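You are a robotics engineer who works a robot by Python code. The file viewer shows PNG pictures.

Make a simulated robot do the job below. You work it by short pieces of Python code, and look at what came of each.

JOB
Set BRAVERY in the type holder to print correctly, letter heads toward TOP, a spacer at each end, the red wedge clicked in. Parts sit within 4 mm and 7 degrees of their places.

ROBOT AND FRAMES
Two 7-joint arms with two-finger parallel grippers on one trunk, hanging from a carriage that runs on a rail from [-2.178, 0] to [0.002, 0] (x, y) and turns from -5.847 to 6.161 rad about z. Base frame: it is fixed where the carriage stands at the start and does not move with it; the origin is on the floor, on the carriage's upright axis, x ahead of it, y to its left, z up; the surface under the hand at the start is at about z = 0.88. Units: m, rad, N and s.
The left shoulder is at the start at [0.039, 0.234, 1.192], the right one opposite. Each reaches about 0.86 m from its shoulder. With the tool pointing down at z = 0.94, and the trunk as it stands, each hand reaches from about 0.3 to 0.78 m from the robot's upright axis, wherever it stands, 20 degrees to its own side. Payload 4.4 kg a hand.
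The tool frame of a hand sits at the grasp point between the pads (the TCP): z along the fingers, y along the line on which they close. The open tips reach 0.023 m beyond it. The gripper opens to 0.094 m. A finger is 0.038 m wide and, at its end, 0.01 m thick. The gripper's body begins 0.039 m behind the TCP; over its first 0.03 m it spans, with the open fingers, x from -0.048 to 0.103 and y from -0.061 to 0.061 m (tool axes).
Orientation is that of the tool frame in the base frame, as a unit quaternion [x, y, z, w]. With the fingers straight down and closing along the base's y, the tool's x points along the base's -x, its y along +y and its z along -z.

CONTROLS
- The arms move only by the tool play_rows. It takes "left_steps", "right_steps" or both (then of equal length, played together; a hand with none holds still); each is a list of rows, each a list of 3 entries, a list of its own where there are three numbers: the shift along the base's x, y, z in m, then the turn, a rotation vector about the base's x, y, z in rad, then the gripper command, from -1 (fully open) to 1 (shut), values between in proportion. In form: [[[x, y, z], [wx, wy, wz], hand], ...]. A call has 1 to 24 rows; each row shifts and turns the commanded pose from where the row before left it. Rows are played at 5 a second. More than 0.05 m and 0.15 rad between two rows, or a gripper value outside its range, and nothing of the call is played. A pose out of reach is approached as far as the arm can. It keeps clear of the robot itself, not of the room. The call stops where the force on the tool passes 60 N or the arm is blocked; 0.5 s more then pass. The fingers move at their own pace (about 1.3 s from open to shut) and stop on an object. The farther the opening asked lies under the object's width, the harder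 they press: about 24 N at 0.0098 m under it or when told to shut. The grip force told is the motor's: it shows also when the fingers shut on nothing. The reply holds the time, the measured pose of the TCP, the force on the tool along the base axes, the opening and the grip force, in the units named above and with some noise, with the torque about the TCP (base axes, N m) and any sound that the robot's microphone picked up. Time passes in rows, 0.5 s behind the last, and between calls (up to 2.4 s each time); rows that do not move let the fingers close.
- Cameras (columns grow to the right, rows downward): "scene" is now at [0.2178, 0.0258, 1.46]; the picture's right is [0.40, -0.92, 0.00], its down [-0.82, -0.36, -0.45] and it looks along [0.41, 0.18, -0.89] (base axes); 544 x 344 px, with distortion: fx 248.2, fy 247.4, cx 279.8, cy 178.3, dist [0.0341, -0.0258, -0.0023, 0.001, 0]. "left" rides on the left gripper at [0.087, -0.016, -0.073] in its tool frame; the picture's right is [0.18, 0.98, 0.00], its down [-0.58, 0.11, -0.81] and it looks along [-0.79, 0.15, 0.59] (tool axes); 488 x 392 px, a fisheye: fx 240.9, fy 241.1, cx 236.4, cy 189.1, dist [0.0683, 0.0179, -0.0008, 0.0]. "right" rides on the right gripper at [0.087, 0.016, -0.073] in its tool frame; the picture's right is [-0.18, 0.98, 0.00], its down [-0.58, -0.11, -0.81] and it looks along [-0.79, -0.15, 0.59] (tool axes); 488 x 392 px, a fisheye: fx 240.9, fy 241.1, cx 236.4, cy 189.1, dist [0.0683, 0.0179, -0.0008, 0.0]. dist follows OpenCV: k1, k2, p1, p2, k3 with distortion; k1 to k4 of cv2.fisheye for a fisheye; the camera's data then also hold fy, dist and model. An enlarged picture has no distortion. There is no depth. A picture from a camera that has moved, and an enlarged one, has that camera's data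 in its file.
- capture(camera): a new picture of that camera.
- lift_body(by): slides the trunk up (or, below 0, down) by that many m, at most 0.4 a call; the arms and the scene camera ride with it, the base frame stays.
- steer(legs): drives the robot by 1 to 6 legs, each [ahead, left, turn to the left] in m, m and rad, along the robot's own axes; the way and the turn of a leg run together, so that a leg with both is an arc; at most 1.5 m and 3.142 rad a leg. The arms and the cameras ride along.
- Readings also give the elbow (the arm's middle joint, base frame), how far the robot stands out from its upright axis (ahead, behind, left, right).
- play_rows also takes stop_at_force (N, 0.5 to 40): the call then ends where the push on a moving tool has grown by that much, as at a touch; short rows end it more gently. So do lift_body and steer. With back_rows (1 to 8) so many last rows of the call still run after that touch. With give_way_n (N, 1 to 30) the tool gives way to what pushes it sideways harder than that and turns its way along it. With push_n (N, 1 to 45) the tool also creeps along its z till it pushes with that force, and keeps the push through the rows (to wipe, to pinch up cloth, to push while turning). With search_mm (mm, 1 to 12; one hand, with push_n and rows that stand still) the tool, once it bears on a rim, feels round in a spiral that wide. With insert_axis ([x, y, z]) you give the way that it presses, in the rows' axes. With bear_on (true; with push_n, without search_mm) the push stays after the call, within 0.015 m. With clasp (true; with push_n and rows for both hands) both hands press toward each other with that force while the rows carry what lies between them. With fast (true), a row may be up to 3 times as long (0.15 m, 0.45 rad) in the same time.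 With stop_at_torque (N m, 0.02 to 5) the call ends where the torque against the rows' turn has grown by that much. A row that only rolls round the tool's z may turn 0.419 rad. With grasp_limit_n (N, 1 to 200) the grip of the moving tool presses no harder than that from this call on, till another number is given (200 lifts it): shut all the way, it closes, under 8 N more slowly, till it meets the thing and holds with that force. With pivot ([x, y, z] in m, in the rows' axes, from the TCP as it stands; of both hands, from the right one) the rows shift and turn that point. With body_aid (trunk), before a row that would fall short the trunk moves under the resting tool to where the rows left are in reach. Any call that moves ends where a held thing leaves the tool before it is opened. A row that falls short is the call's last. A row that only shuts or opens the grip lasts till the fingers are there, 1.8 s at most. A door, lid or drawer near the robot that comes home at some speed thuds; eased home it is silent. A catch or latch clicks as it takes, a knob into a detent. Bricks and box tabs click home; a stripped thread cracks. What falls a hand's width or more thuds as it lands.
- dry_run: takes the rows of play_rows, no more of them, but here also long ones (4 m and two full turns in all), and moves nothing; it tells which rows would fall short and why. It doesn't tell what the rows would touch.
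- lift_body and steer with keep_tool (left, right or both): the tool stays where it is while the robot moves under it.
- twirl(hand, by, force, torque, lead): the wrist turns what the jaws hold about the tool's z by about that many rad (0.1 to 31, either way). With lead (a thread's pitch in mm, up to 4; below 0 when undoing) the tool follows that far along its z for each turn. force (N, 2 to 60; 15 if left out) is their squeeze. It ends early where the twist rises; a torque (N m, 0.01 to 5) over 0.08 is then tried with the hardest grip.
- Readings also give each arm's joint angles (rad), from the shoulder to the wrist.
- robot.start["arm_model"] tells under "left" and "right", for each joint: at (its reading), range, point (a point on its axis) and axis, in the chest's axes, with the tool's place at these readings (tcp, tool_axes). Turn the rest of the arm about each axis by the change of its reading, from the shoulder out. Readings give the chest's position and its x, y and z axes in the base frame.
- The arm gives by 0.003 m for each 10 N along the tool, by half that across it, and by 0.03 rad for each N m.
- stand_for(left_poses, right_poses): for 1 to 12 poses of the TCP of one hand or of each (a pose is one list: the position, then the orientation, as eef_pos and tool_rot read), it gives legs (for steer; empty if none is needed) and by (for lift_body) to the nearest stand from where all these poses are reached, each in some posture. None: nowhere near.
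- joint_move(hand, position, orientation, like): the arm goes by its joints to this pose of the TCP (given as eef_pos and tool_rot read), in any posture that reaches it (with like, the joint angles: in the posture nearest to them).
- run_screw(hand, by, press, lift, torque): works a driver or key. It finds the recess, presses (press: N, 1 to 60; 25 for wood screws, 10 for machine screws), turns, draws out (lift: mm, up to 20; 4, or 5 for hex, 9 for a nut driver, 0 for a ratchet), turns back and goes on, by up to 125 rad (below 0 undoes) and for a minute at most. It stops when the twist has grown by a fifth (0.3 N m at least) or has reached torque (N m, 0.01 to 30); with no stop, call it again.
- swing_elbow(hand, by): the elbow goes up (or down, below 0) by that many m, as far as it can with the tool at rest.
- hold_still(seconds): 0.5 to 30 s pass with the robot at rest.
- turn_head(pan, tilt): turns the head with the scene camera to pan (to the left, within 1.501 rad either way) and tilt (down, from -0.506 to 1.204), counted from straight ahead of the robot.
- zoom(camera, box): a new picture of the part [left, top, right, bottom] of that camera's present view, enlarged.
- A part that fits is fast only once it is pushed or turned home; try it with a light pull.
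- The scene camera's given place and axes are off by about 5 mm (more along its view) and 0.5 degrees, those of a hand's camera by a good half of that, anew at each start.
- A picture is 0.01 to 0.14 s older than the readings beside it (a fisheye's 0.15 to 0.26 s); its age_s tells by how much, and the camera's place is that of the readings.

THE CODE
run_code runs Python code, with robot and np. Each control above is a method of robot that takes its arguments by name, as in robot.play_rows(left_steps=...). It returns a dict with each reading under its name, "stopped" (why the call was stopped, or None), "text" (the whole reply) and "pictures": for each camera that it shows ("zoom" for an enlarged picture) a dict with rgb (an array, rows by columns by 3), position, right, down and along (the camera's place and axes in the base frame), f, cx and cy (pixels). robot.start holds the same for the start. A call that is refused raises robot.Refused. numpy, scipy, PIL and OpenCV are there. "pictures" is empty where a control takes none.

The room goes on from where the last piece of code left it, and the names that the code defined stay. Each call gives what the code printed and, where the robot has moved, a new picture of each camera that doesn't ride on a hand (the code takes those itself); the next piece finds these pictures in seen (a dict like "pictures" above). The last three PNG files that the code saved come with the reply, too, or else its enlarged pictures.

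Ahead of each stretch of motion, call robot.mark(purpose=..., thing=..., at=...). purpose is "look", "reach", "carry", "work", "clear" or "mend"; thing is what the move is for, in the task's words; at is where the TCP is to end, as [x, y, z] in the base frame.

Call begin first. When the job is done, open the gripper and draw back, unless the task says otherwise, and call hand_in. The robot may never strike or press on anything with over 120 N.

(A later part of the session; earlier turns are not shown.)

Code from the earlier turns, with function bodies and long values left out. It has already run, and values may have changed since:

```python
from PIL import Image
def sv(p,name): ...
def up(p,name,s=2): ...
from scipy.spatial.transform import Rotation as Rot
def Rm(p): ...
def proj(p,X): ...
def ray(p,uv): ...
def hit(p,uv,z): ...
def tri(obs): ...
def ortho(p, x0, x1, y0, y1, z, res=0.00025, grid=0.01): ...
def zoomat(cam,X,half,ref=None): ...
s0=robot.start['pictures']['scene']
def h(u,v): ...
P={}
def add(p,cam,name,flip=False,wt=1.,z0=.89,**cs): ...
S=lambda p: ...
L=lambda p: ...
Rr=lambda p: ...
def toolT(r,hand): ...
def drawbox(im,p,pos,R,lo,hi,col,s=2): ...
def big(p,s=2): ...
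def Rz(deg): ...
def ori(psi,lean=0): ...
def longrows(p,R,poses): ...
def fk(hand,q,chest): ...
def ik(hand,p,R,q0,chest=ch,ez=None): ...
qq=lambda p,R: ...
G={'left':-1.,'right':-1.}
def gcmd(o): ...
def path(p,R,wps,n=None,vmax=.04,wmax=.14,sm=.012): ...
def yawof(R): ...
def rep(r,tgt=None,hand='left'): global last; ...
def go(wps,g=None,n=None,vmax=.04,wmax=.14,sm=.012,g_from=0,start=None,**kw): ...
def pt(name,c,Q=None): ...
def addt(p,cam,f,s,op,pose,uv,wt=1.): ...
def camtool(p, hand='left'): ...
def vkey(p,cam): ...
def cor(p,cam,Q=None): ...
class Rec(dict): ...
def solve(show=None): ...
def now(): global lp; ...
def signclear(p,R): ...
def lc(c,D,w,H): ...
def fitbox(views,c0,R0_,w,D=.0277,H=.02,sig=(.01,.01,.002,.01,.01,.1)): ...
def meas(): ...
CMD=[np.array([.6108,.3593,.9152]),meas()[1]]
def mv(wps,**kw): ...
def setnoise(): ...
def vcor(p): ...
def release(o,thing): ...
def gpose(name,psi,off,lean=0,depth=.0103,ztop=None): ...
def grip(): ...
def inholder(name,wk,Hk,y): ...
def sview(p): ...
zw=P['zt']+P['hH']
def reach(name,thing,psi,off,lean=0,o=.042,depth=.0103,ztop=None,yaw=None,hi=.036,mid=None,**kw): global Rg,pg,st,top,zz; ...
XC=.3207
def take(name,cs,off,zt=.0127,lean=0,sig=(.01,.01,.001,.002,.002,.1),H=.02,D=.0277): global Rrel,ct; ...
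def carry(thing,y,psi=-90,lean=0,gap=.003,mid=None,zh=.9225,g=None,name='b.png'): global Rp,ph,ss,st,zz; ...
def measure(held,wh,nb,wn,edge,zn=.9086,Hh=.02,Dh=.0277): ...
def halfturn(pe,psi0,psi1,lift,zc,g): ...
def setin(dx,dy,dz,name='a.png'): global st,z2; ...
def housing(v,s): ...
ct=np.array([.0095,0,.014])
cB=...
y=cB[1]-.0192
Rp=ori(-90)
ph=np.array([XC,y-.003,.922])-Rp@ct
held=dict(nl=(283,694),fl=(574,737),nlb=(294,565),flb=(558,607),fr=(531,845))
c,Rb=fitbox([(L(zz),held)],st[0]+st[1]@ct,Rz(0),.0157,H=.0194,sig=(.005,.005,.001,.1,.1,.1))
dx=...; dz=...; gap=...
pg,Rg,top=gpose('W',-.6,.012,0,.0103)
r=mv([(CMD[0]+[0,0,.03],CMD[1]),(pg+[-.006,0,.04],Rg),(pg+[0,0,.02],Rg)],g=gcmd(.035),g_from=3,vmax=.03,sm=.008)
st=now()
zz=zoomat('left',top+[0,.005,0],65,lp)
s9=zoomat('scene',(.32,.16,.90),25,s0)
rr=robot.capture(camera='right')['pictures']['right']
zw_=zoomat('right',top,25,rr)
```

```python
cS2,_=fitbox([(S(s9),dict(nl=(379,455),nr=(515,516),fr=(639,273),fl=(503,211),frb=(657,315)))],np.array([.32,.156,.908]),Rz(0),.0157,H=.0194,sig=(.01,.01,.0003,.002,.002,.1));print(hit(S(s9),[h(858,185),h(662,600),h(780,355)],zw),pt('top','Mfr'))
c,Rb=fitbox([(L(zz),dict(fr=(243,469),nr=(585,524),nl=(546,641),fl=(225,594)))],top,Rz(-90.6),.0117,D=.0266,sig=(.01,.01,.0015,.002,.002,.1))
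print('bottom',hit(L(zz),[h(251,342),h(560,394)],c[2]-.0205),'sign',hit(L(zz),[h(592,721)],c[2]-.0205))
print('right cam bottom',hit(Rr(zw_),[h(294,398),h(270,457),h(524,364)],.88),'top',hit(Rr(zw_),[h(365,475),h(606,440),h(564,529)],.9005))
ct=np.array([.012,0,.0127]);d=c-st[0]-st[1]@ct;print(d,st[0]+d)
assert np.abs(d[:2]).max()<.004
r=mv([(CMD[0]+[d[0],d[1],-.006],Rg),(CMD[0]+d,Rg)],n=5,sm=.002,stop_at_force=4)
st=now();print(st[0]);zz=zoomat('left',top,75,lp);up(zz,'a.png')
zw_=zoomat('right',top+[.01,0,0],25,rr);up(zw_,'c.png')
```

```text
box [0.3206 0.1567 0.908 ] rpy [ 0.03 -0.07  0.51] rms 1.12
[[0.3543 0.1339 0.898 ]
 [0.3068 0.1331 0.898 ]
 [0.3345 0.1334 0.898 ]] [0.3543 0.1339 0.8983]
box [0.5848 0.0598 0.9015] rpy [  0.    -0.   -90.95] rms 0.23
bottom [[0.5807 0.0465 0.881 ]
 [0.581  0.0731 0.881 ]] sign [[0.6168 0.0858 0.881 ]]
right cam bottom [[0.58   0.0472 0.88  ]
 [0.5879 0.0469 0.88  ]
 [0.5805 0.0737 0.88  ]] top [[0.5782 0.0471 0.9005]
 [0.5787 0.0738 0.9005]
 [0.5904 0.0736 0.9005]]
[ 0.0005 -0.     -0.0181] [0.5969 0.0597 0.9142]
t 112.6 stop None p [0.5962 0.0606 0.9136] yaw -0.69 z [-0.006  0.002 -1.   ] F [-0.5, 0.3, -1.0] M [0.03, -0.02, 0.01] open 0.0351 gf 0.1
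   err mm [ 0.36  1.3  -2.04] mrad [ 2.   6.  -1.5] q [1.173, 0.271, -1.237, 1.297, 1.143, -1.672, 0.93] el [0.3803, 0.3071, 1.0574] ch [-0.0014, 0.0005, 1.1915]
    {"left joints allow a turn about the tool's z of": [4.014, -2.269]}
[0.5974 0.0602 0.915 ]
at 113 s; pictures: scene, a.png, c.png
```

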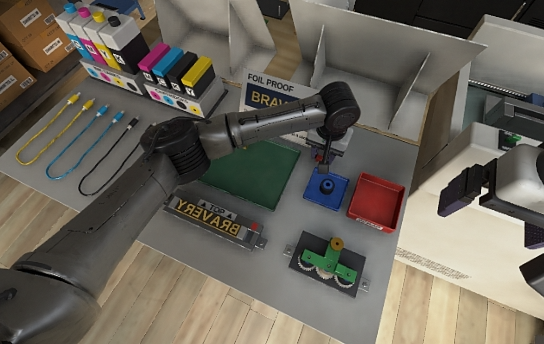

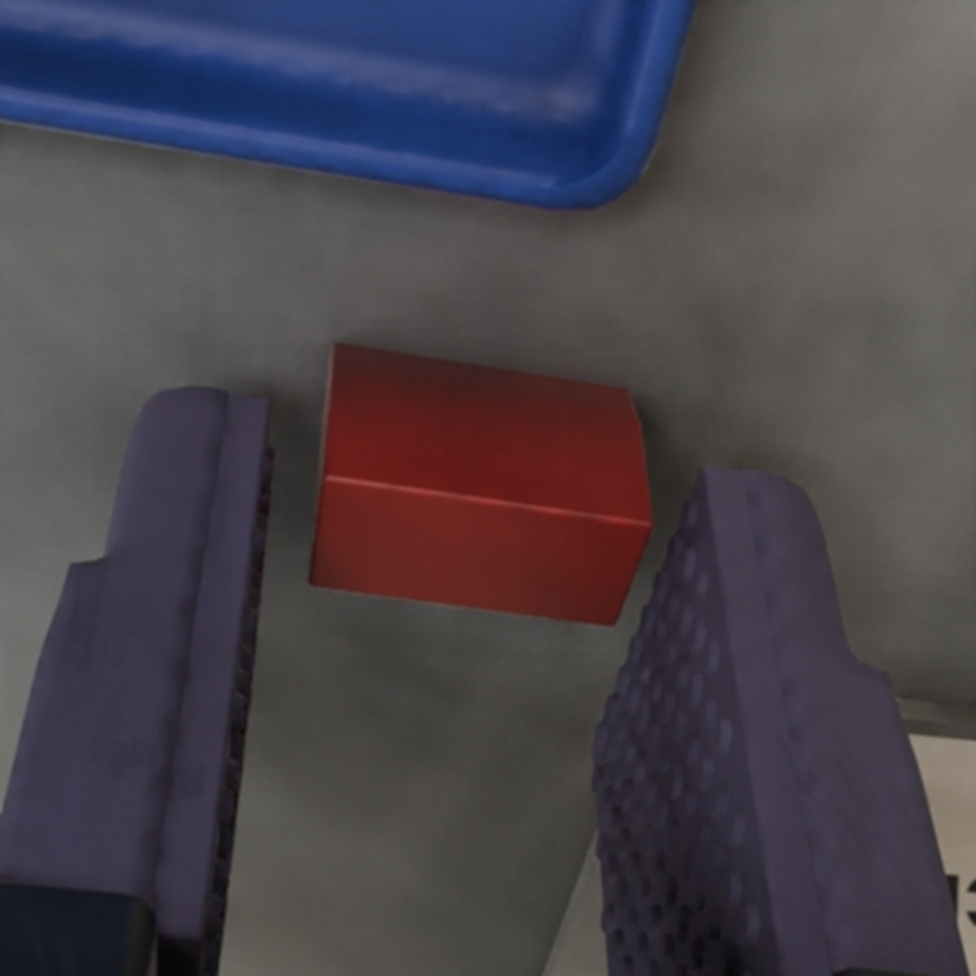

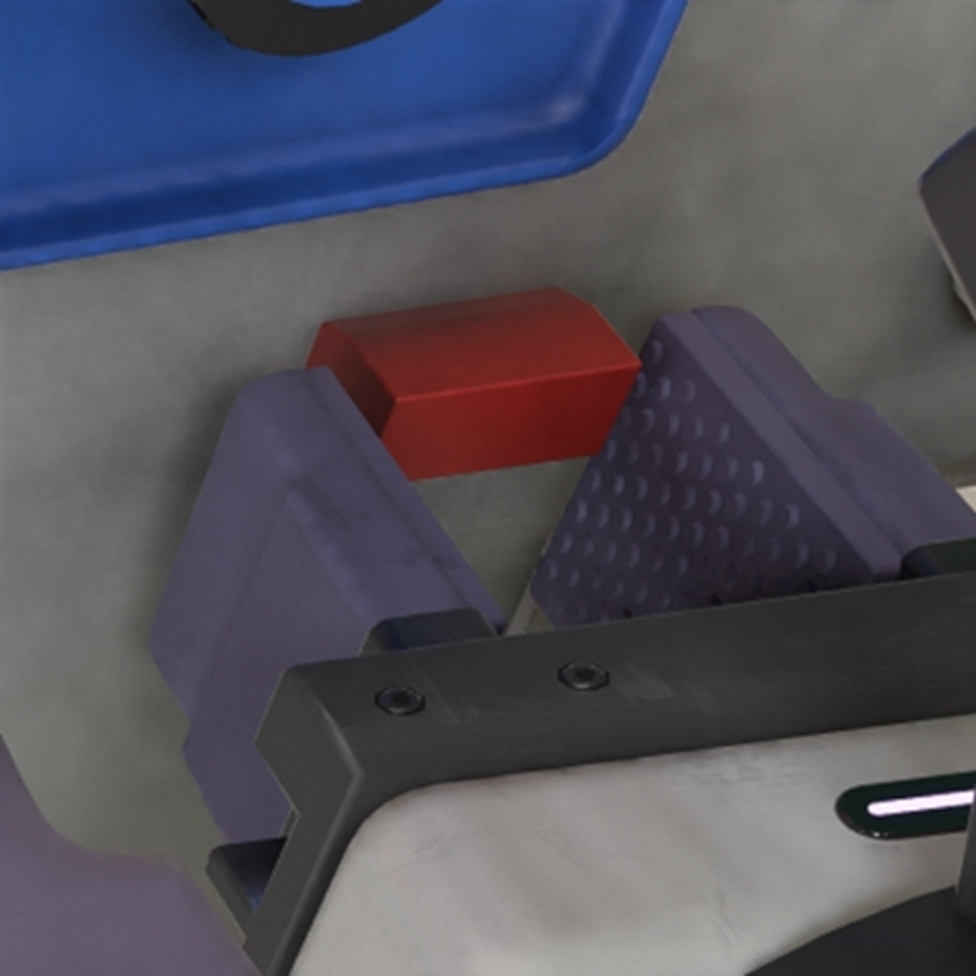

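```python
top=c
r=take('W',dict(fr=(324,476),nr=(653,524),nl=(615,627),fl=(308,585)),.012,zt=.0133,D=.0266,sig=(.01,.01,.0015,.002,.002,.1))
assert .024<r['left_opening']<.03
y=.1402;Rp=ori(-90);ph=np.array([XC,y,.9235])-Rp@ct
robot.mark(purpose='carry',thing='red wedge',at=ph.tolist())
r=mv([(CMD[0]+[-.002,0,.045],CMD[1]),(ph+[0,0,.022],Rp),(ph,Rp)],sm=.008,vmax=.026)
st=now();print(st[0]);zz=zoomat('left',(.323,y+.008,.905),80,lp);up(zz,'b.png')
s9=zoomat('scene',(.32,.14,.91),30,s0);up(s9,'c.png')
```

```text
box [0.5845 0.06   0.9019] rpy [  0.    -0.   -91.03] rms 0.25
in tool [ 0.0128 -0.0004  0.0131] shift [-0.0008 -0.0004  0.0002]
t 113.4 stop None p [0.5962 0.0606 0.9135] yaw -0.69 z [-0.006  0.002 -1.   ] F [0.5, -0.1, 0.2] M [0.0, 0.03, 0.03] open 0.026 gf 24.1
    {'left_mean force': [0.14, -0.31, 0.13], 'right_mean force': [0.02, 0.22, 0.02], "left joints allow a turn about the tool's z of": [4.014, -2.269]}
t 117.0 stop None p [0.3205 0.1273 0.9377] yaw -90.00 z [ 0.003  0.    -1.   ] F [-0.1, -0.3, -0.7] M [-0.03, 0.01, -0.02] open 0.026 gf 23.8
   err mm [-0.2  -0.07  1.07] mrad [ 0.  -2.8 -0. ] q [1.147, 0.705, -1.454, 2.403, 1.23, -1.696, 0.087] el [0.3183, 0.452, 1.0693] ch [-0.0016, 0.0006, 1.1916]
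    {"left joints allow a turn about the tool's z of": [3.142, -2.967]}
[0.3202 0.1288 0.9372]
at 117 s; pictures: scene, b.png, c.png
```

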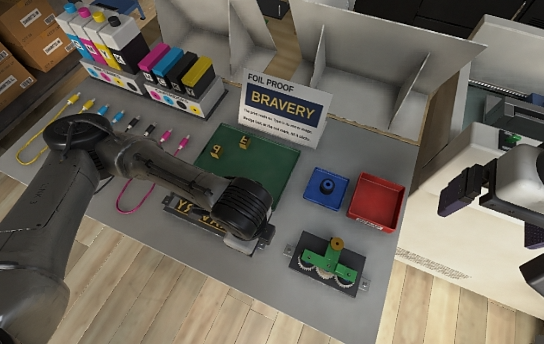

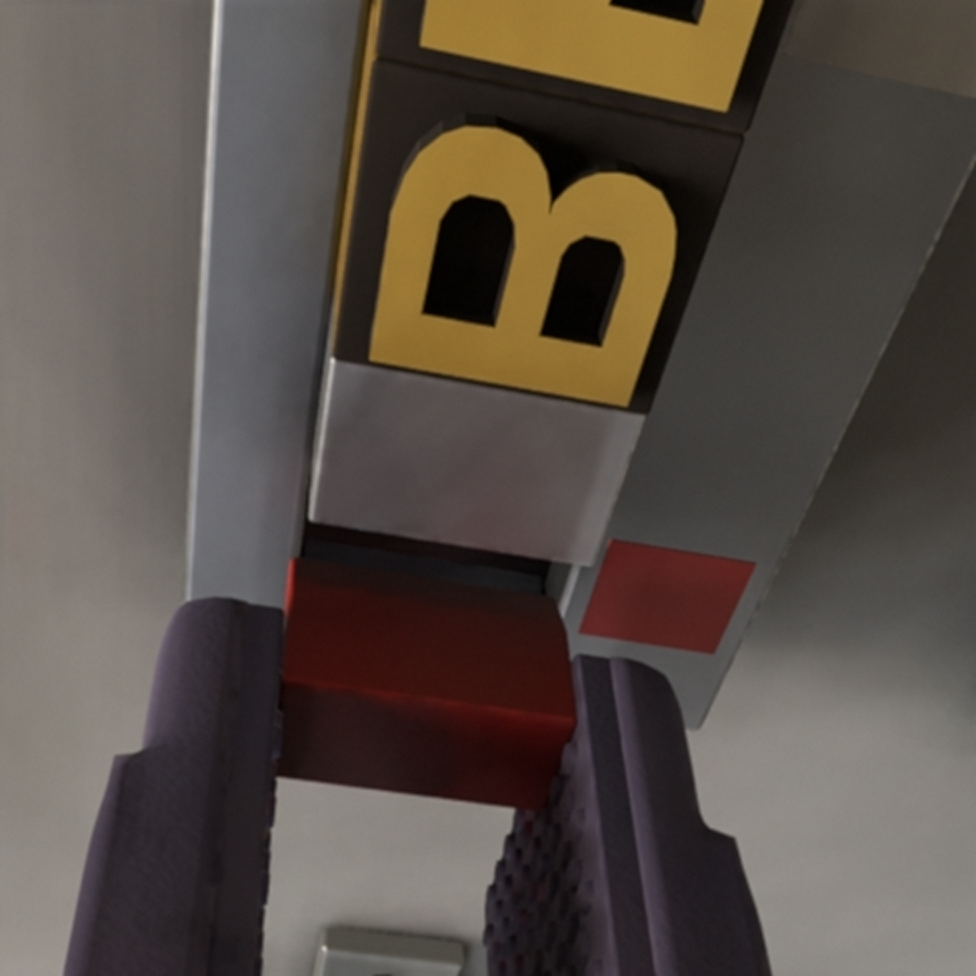

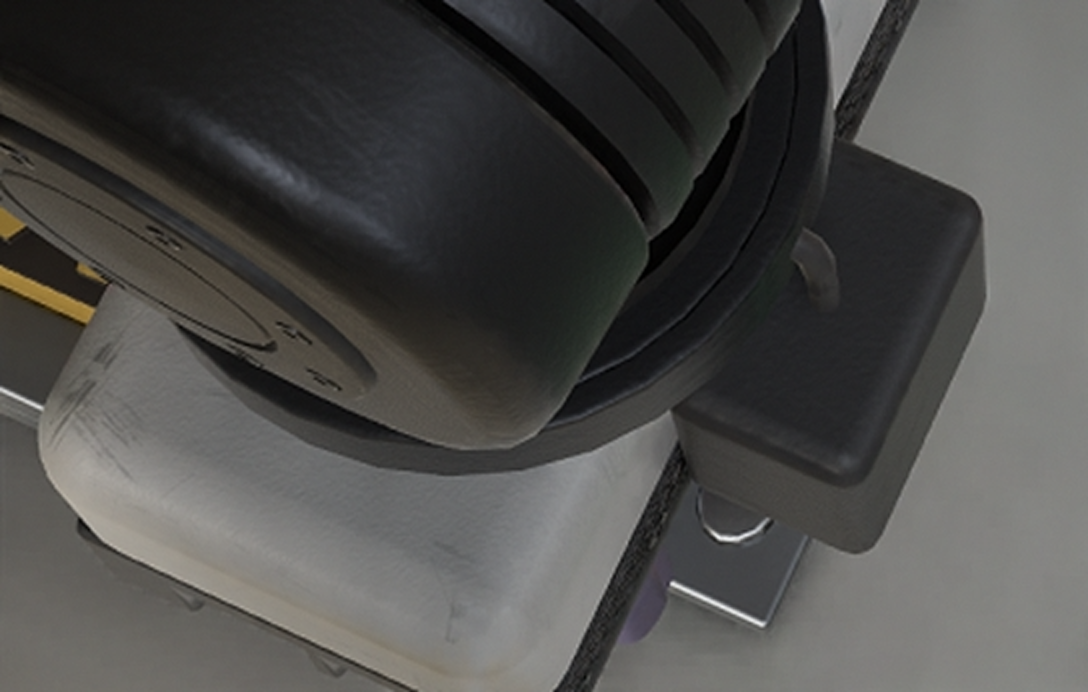

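```python
held=dict(nl=(282,680),fl=(574,719),fr=(540,810),nr=(271,775))
dx,gap,dz=measure(held,.012,dict(nl=(331,358),fl=(646,415),fr=(593,566),nr=(309,520)),.016,[(213,10),(186,590)],zn=.908,Hh=.0205,Dh=.0266)
print('mark',hit(L(zz),[h(612,540),h(757,562),h(714,654),h(578,632)],zw),pt('top','Mnl'),pt('top','Mfr'))
dy=gap-.0022;print('dy',dy);assert abs(dx)<.002 and abs(dy)<.003
robot.mark(purpose='work',thing='red wedge',at=(CMD[0]+[dx,dy,-dz]).tolist())
p0=CMD[0].copy()
r=mv([(p0+[dx,dy,-.003],Rp),(p0+[dx,dy,-dz-.001],Rp)],n=6,sm=.001,stop_at_force=6)
print(r['text'].split('head pan')[1])
st=now();print(st[0]);z2=zoomat('left',(.323,.148,.905),70,lp);up(z2,'a.png')
```

```text
box [0.3214 0.1585 0.9065] rpy [0.02 0.01 0.02] rms 0.69
box [0.3199 0.1404 0.9238] rpy [0.02 0.07 0.41] rms 0.31
in tool [ 0.0116 -0.0003  0.0135] edge [0.2957 0.296 ] dx 1.73 gap 4.11 height 16.21
mark [[0.3386 0.1486 0.898 ]
 [0.3542 0.1488 0.898 ]
 [0.3542 0.1369 0.898 ]
 [0.3385 0.137  0.898 ]] [0.3383 0.1457 0.8983] [0.3543 0.1339 0.8983]
dy 0.001912120109042062
t 118.8 stop stopped in row 6 (left hand): the force on the tool changed by as much as was asked; the commanded pose now lies on the row's line, as far along as the tool got p [0.32   0.129  0.9216] yaw -89.92 z [ 0.001  0.001 -1.   ] F [-3.3, -1.8, -0.6] M [0.05, -0.06, 0.05] open 0.026 gf 23.8
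   err mm [-2.43 -0.28  2.18] mrad [ 1.4 -1.4  1.4] q [1.121, 0.709, -1.475, 2.384, 1.189, -1.677, 0.068] el [0.3141, 0.456, 1.0605] ch [-0.002, 0.0002, 1.1916]
    {"left joints allow a turn about the tool's z of": [3.142, -2.967], 'heard': 'snap', 'stopped in row 6 (left hand)': "the force on the tool changed by as much as was asked; the commanded pose now lies on the row's line, as far along as the tool got"}
, tilt: [0.41, 1.101]
heard: snap
stopped in row 6 (left hand): the force on the tool changed by as much as was asked; the commanded pose now lies on the row's line, as far along as the tool got
[0.3212 0.1278 0.9218]
at 119 s; pictures: scene, a.png
```

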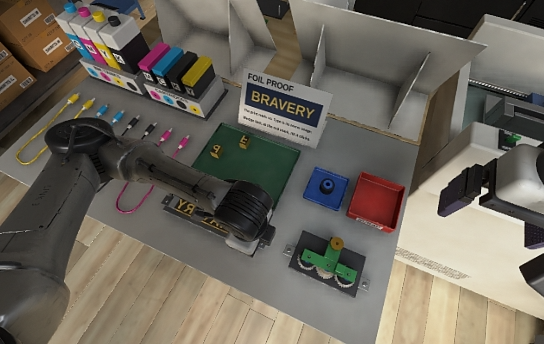

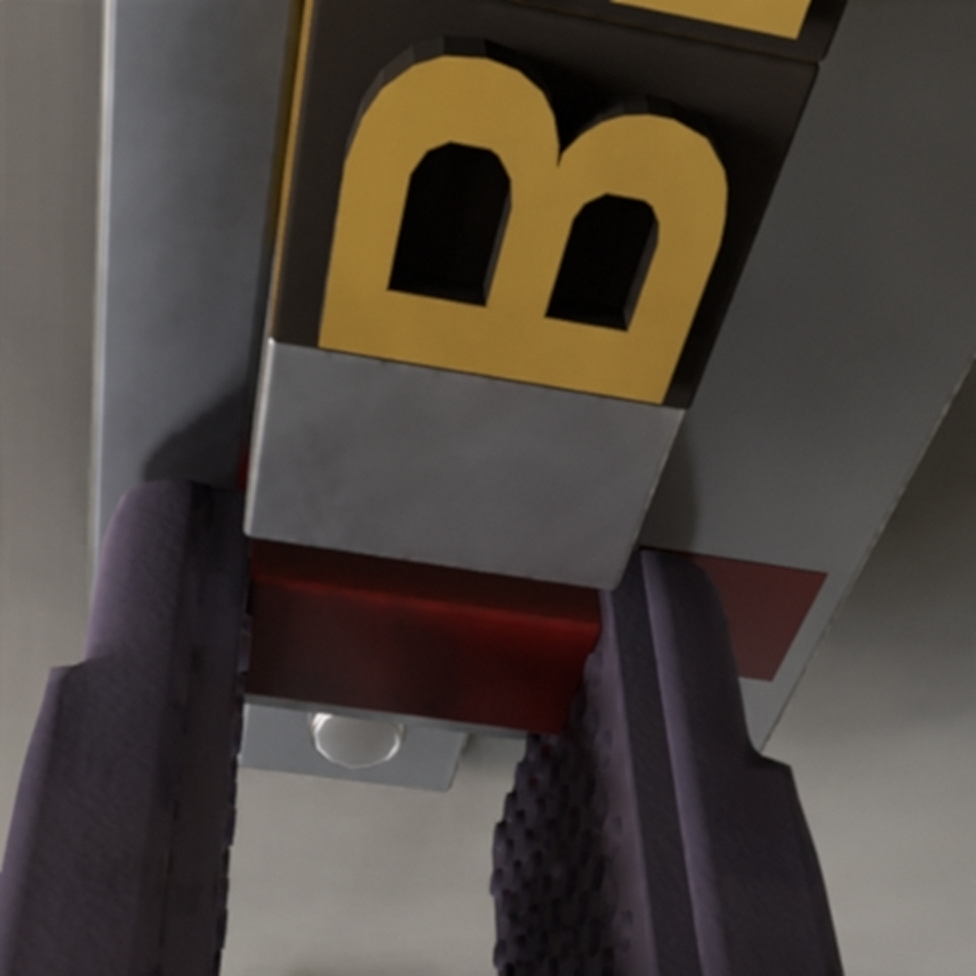

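```python
r=robot.play_rows(left_steps=[[[-.0002,-.0001,.0007],[0,0,0],1]]*2+[[[0,0,0],[0,0,0],1]]*2);rep(r)
st=now();print(st[0]);z3=zoomat('left',(.323,.148,.905),70,lp);up(z3,'a.png')
```

```text
t 119.6 stop None p [0.3214 0.1278 0.924 ] yaw -89.92 z [ 0.001  0.001 -1.   ] F [-0.8, 0.0, -0.4] M [-0.01, 0.01, 0.02] open 0.026 gf 23.8
    {'left_mean force': [-0.57, 0.0, 0.11], 'right_mean force': [-0.26, 0.14, 0.3], "left joints allow a turn about the tool's z of": [3.142, -2.967], 'heard': 'pop'}
[0.3222 0.1279 0.9237]
at 120 s; pictures: scene, a.png
```

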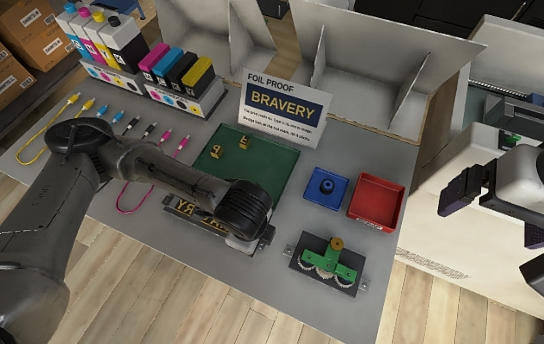

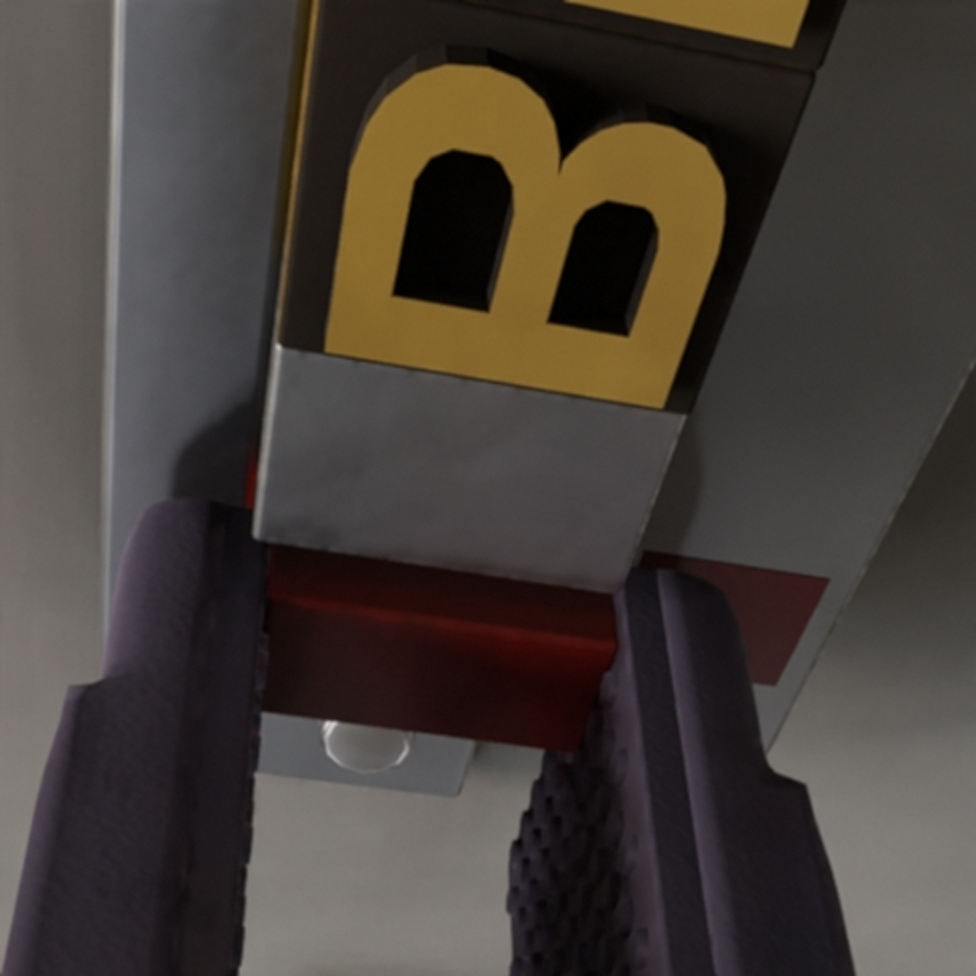

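```python
def rel(z,sp,wd):
    q=L(z);tp=camtool(z)
    a,_=fitbox([(q,sp)],np.array([XC,.1567,.908]),Rz(0),.0157,sig=(.01,.01,.001,.002,.002,.05))
    b,_=fitbox([(q,wd)],tp[0]+tp[1]@np.array([.0116,0,.0135]),Rz(0),.0117,D=.0266,sig=(.01,.01,.0001,.002,.002,.05));return b-a
ra=rel(z2,dict(nl=(269,338),fl=(686,409),fr=(618,589),nr=(245,533)),dict(nl=(246,577),fl=(603,627),fr=(560,734)))
rb=rel(z3,dict(nl=(277,344),fl=(686,414),fr=(618,593),nr=(253,538)),dict(nl=(264,596),fl=(619,646),fr=(577,752)))
print(ra,rb,ra-rb)
d=ra-rb;d[2]=0;assert np.abs(d).max()<.002
CMD[:]=[(meas()[0]+st[0])/2,Rp];p0=CMD[0].copy()
robot.mark(purpose='mend',thing='red wedge',at=(p0+d+[0,0,.01]).tolist())
r=mv([(p0+d+[0,0,.01],Rp)],n=3)
robot.mark(purpose='work',thing='red wedge',at=(p0+d+[0,0,-.003]).tolist())
r=mv([(p0+d+[0,0,-.0075],Rp)],n=8,stop_at_force=20)
st=now();print(st[0]);z4=zoomat('left',(.323,.148,.905),70,lp);up(z4,'a.png')
```

```text
box [0.3206 0.1568 0.9084] rpy [ 0.04 -0.02  0.06] rms 0.84
box [0.3209 0.1395 0.9084] rpy [ 0.   -0.03  0.61] rms 1.73
box [0.3209 0.1563 0.908 ] rpy [ 0.02  0.01 -0.05] rms 0.47
box [0.322  0.1395 0.9102] rpy [ 0.   -0.03  0.68] rms 1.56
[ 0.0003 -0.0174 -0.    ] [ 0.0011 -0.0168  0.0023] [-0.0008 -0.0006 -0.0023]
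t 120.7 stop None p [0.3219 0.1284 0.9346] yaw -89.92 z [ 0.003  0.    -1.   ] F [1.2, -0.1, -0.1] M [-0.01, -0.02, -0.02] open 0.026 gf 23.7
   err mm [0.86 1.17 0.75] mrad [ 0.  -2.8  1.4] q [1.14, 0.707, -1.456, 2.395, 1.223, -1.691, 0.079] el [0.3167, 0.4536, 1.0675] ch [-0.0014, 0.0004, 1.1916]
    {"left joints allow a turn about the tool's z of": [3.142, -2.967]}
t 122.4 stop None p [0.3201 0.1283 0.9223] yaw -89.92 z [ 0.001  0.004 -1.   ] F [-3.6, 2.7, 13.4] M [0.16, 0.05, 0.06] open 0.026 gf 23.9
   err mm [-0.94  1.07  5.95] mrad [ 4.2 -1.4  1.4] q [1.117, 0.705, -1.475, 2.382, 1.187, -1.681, 0.072] el [0.3149, 0.4514, 1.0612] ch [-0.0015, -0.0007, 1.1924]
    {"left joints allow a turn about the tool's z of": [3.142, -2.967], 'heard': 'snap'}
[0.3215 0.1283 0.9216]
at 122 s; pictures: scene, a.png
```

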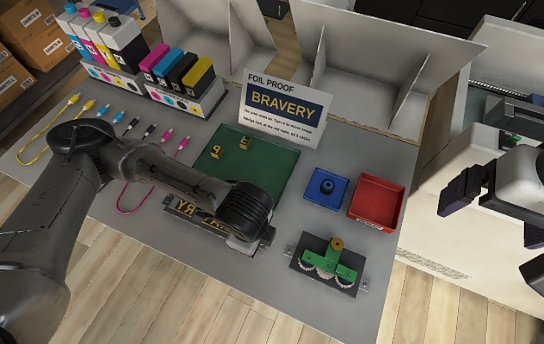

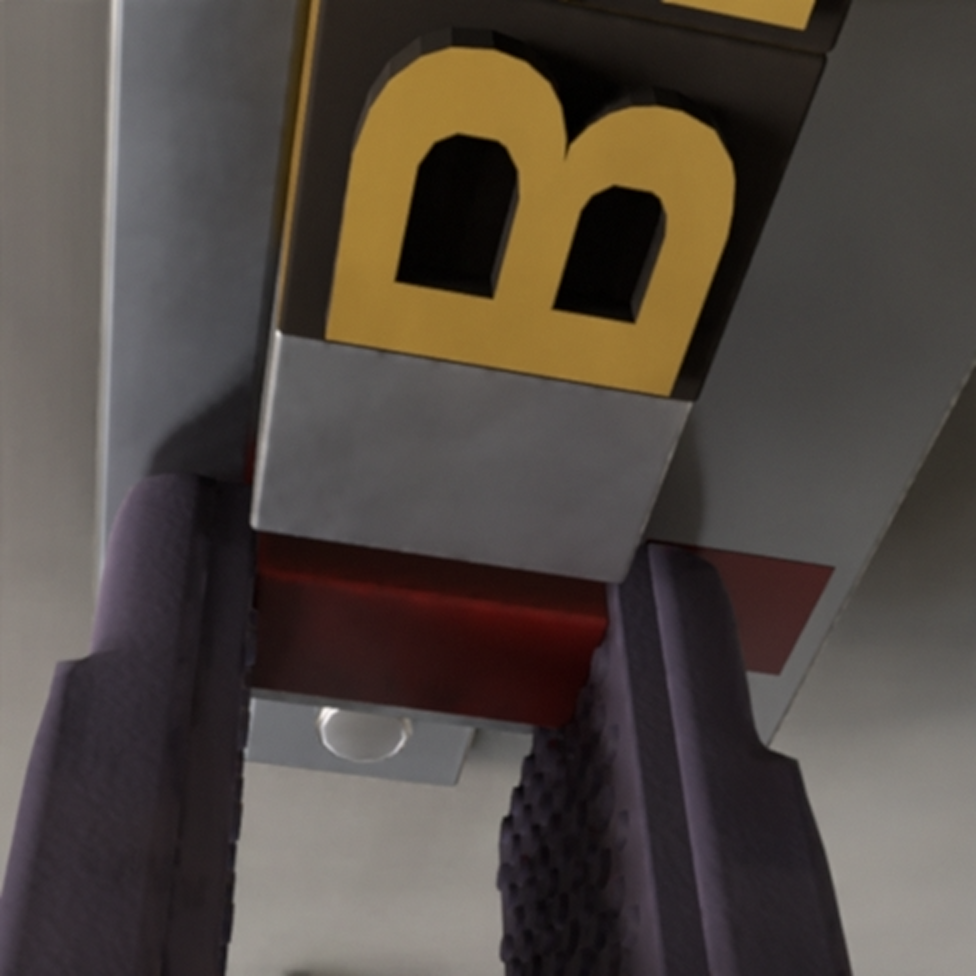

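```python
Z=[[0,0,0],[0,0,0],1]
r=robot.play_rows(left_steps=[[[-.0002,0,.0023],[0,0,0],1],[[-.0002,0,.0017],[0,0,0],1],[[-.0001,0,.001],[0,0,0],1],Z,Z]);rep(r)
```

```text
t 123.5 stop None p [0.3201 0.1283 0.9223] yaw -89.92 z [ 0.004  0.004 -1.   ] F [1.0, 2.6, 1.8] M [0.1, -0.02, 0.01] open 0.026 gf 24.3
    {'left_mean force': [0.45, 3.08, 2.5], 'right_mean force': [0.04, -0.3, -0.14], "left joints allow a turn about the tool's z of": [3.142, -2.967]}
at 124 s; pictures: scene
```

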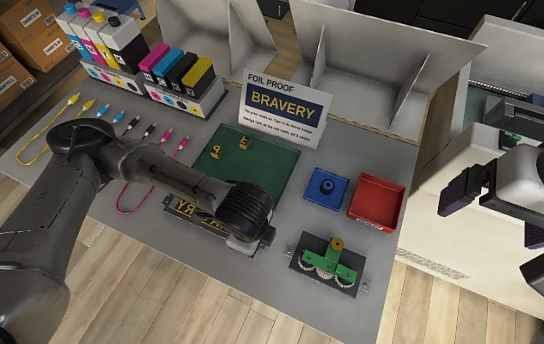

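```python
r=robot.play_rows(left_steps=[[[0,.0004,.001],[0,0,0],1],[[0,.0001,.0007],[0,0,0],1],Z,Z]);rep(r)
st=now();print(st[0]);z5=zoomat('left',(.323,.148,.905),70,lp);up(z5,'a.png')
```

```text
t 124.4 stop None p [0.3201 0.1284 0.9223] yaw -89.92 z [ 0.003  0.    -1.   ] F [0.9, -0.5, -2.9] M [0.0, -0.01, 0.01] open 0.026 gf 23.8
    {'left_mean force': [0.65, 0.33, -3.1], 'right_mean force': [-0.09, -0.27, 0.23], "left joints allow a turn about the tool's z of": [3.142, -2.967]}
[0.3213 0.1283 0.9212]
at 124 s; pictures: scene, a.png
```

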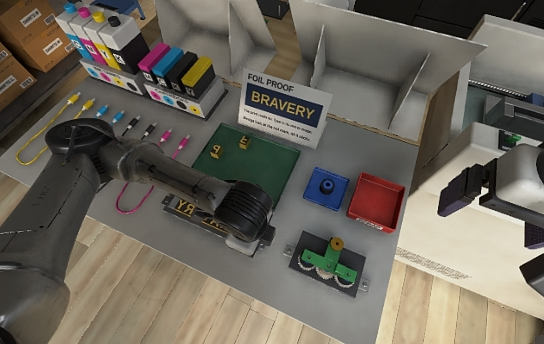

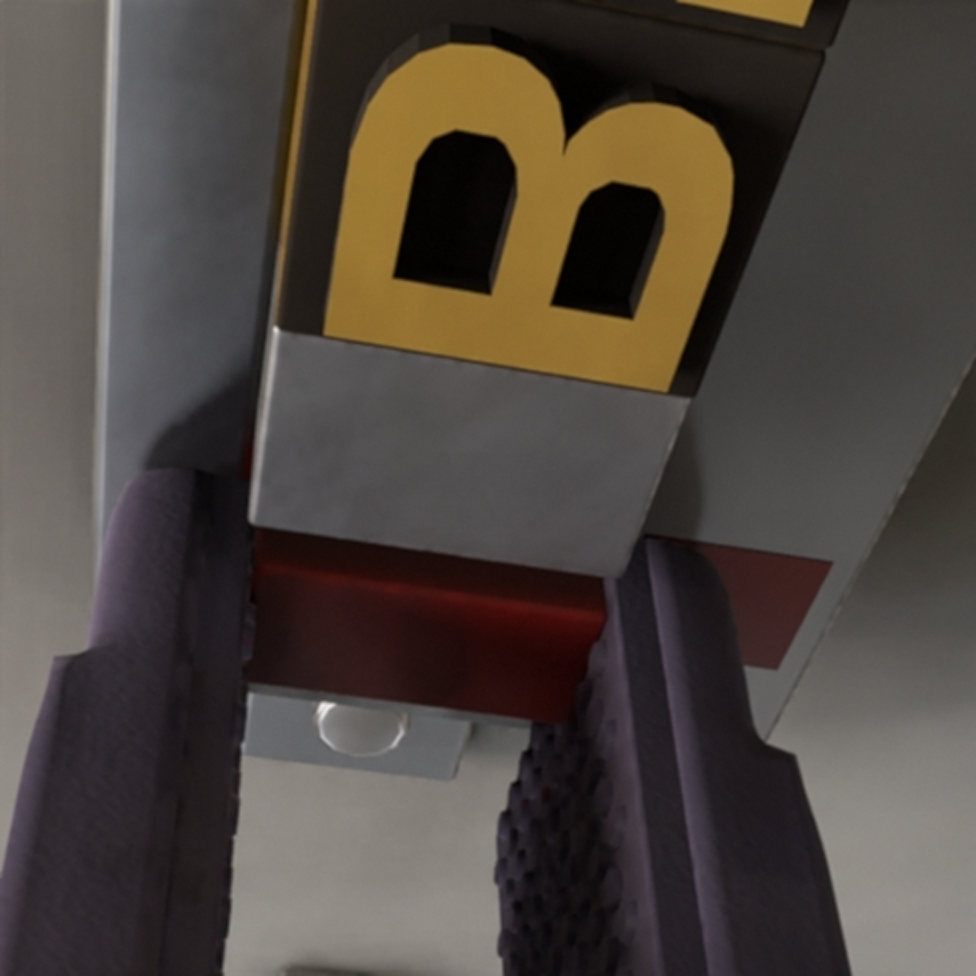

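```python
robot.mark(purpose='clear',thing='red wedge',at=[.40,.36,1.05])
G['left']=gcmd(.042)
r=robot.play_rows(left_steps=[[[0,0,-.001],[0,0,0],G['left']],[[0,0,0],[0,0,0],G['left']]]);rep(r)
assert r['left_opening']>.038 and 'heard' not in r
CMD[:]=[meas()[0],Rp]
r=mv([(CMD[0]+[0,0,.05],Rp),((.40,.36,1.05),Rp)],g=-1,g_from=3,vmax=.035,sm=.012)
st=now()
f1=zoomat('scene',(.325,.24,.905),58,s0);up(f1,'a.png')
f2=zoomat('scene',(.32,.16,.90),25,s0);up(f2,'b.png')
f3=robot.zoom(camera='scene',box=[150,60,380,260])['pictures']['zoom'];up(f3,'c.png')
```

```text
t 125.3 stop None p [0.3201 0.1283 0.9224] yaw -89.92 z [ 0.003  0.    -1.   ] F [0.4, -0.1, -0.1] M [0.03, -0.02, -0.01] open 0.042 gf 0.0
    {"left joints allow a turn about the tool's z of": [3.142, -2.967]}
t 127.9 stop None p [0.4013 0.3589 1.0496] yaw -90.00 z [-0.003  0.006 -1.   ] F [-0.2, 0.1, -0.2] M [-0.04, -0.05, 0.02] open 0.0936 gf 0.0
   err mm [ 1.3 -1.1 -0.4] mrad [ 5.7  2.8 -0. ] q [1.29, 1.286, -1.185, 2.173, 1.571, -1.714, -0.698] el [0.171, 0.584, 1.1646] ch [-0.0015, -0.0003, 1.1919]
    {"left joints allow a turn about the tool's z of": [2.269, -3.665]}
at 128 s; pictures: scene, a.png, b.png, c.png
```

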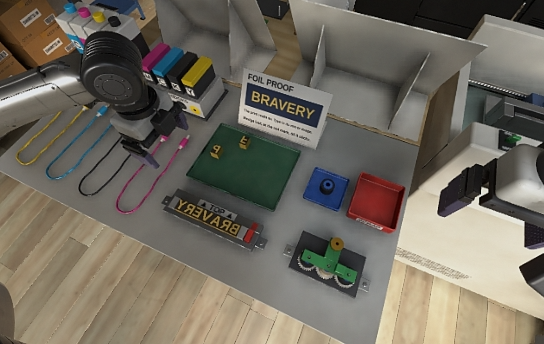

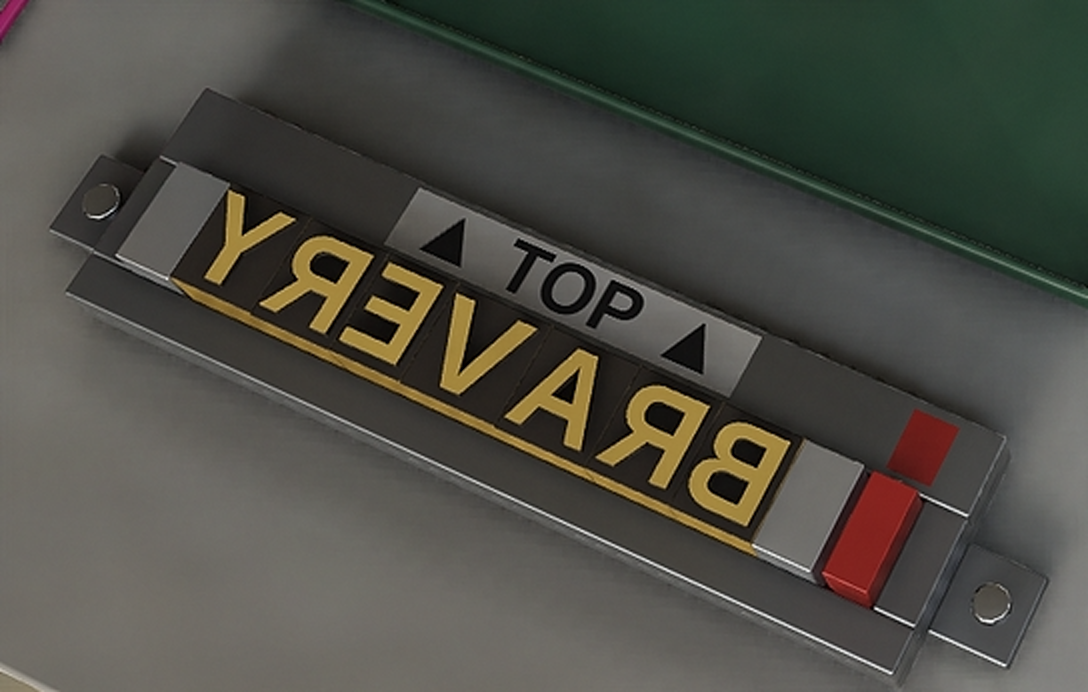

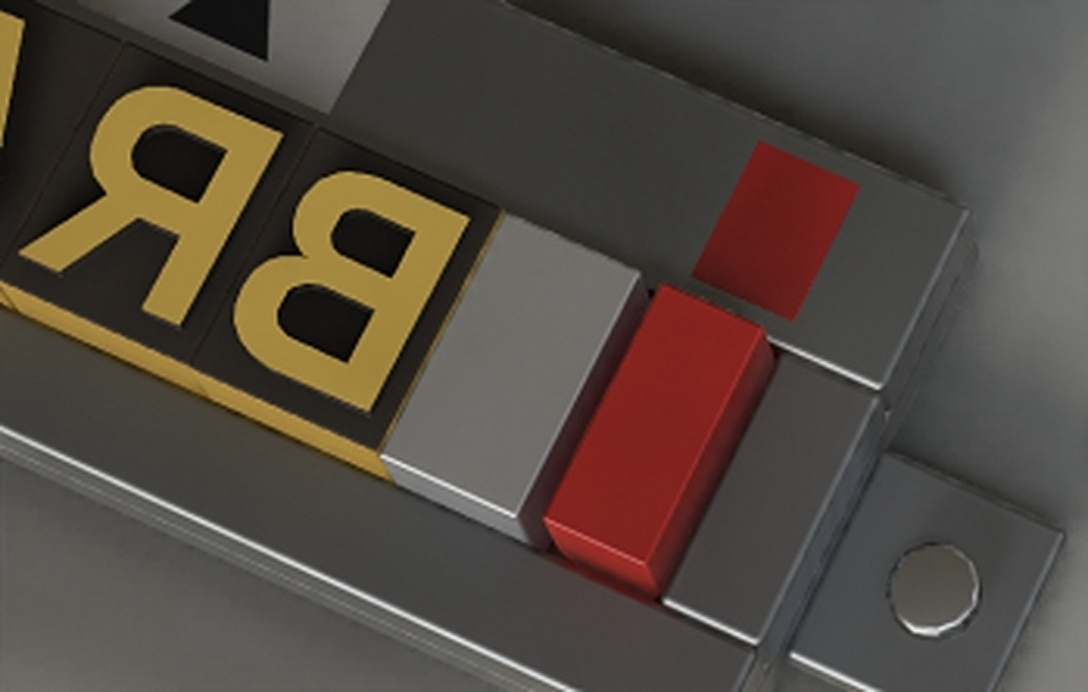

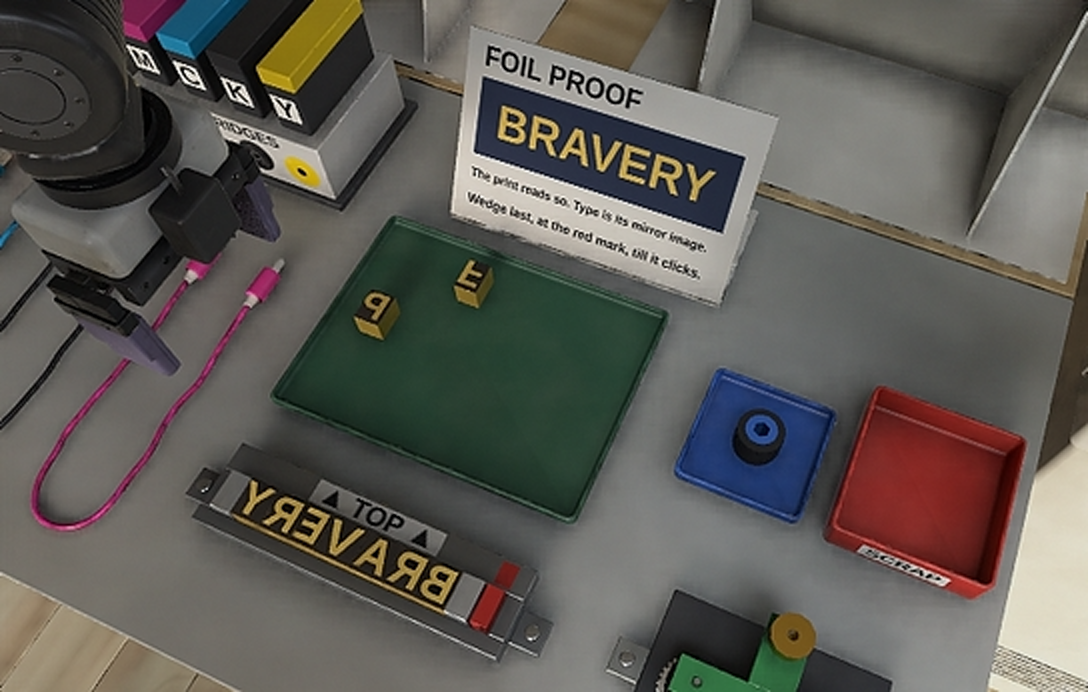

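```python
a,_=fitbox([(S(f2),dict(nl=(380,456),nr=(516,517),fr=(640,274),fl=(504,212)))],np.array([.32,.156,.908]),Rz(0),.0157,H=.0194,sig=(.01,.01,.0003,.002,.002,.1))
b,_=fitbox([(S(f2),dict(nl=(543,519),nr=(645,565),fr=(765,330),fl=(663,283)))],np.array([.32,.14,.9088]),Rz(0),.0117,D=.0266,sig=(.01,.01,.0003,.002,.002,.1))
print('play mm',(a[1]-b[1]-.014)*1e3,'mark centre',(P['Mnl_y']+P['Mnr_y'])/2)
Image.fromarray(ortho(S(f1),.285,.365,.11,.37,.9095,.00025,0)[:,::-1].copy()).save('a.png')
```

```text
box [0.3205 0.1566 0.908 ] rpy [ 0.01 -0.    0.17] rms 0.54
box [0.3208 0.1401 0.9088] rpy [ 0.   -0.   -0.43] rms 0.38
play mm 2.568195221752901 mark centre 0.1398197588969758
at 128 s; pictures: a.png
```

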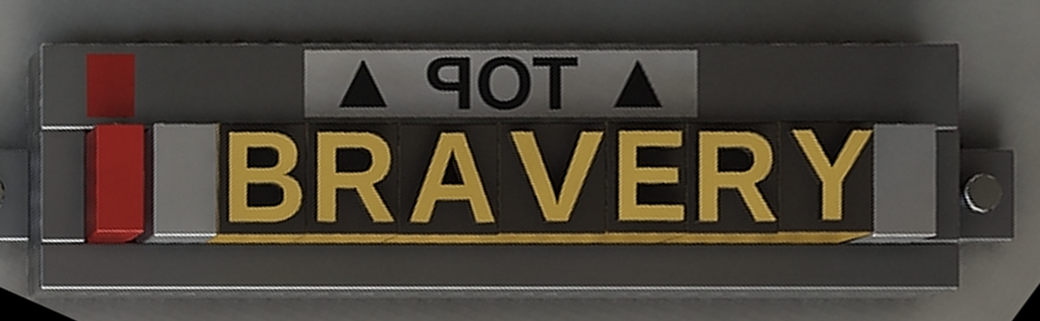

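Request:
hand_in()

```text
Handed in.
```

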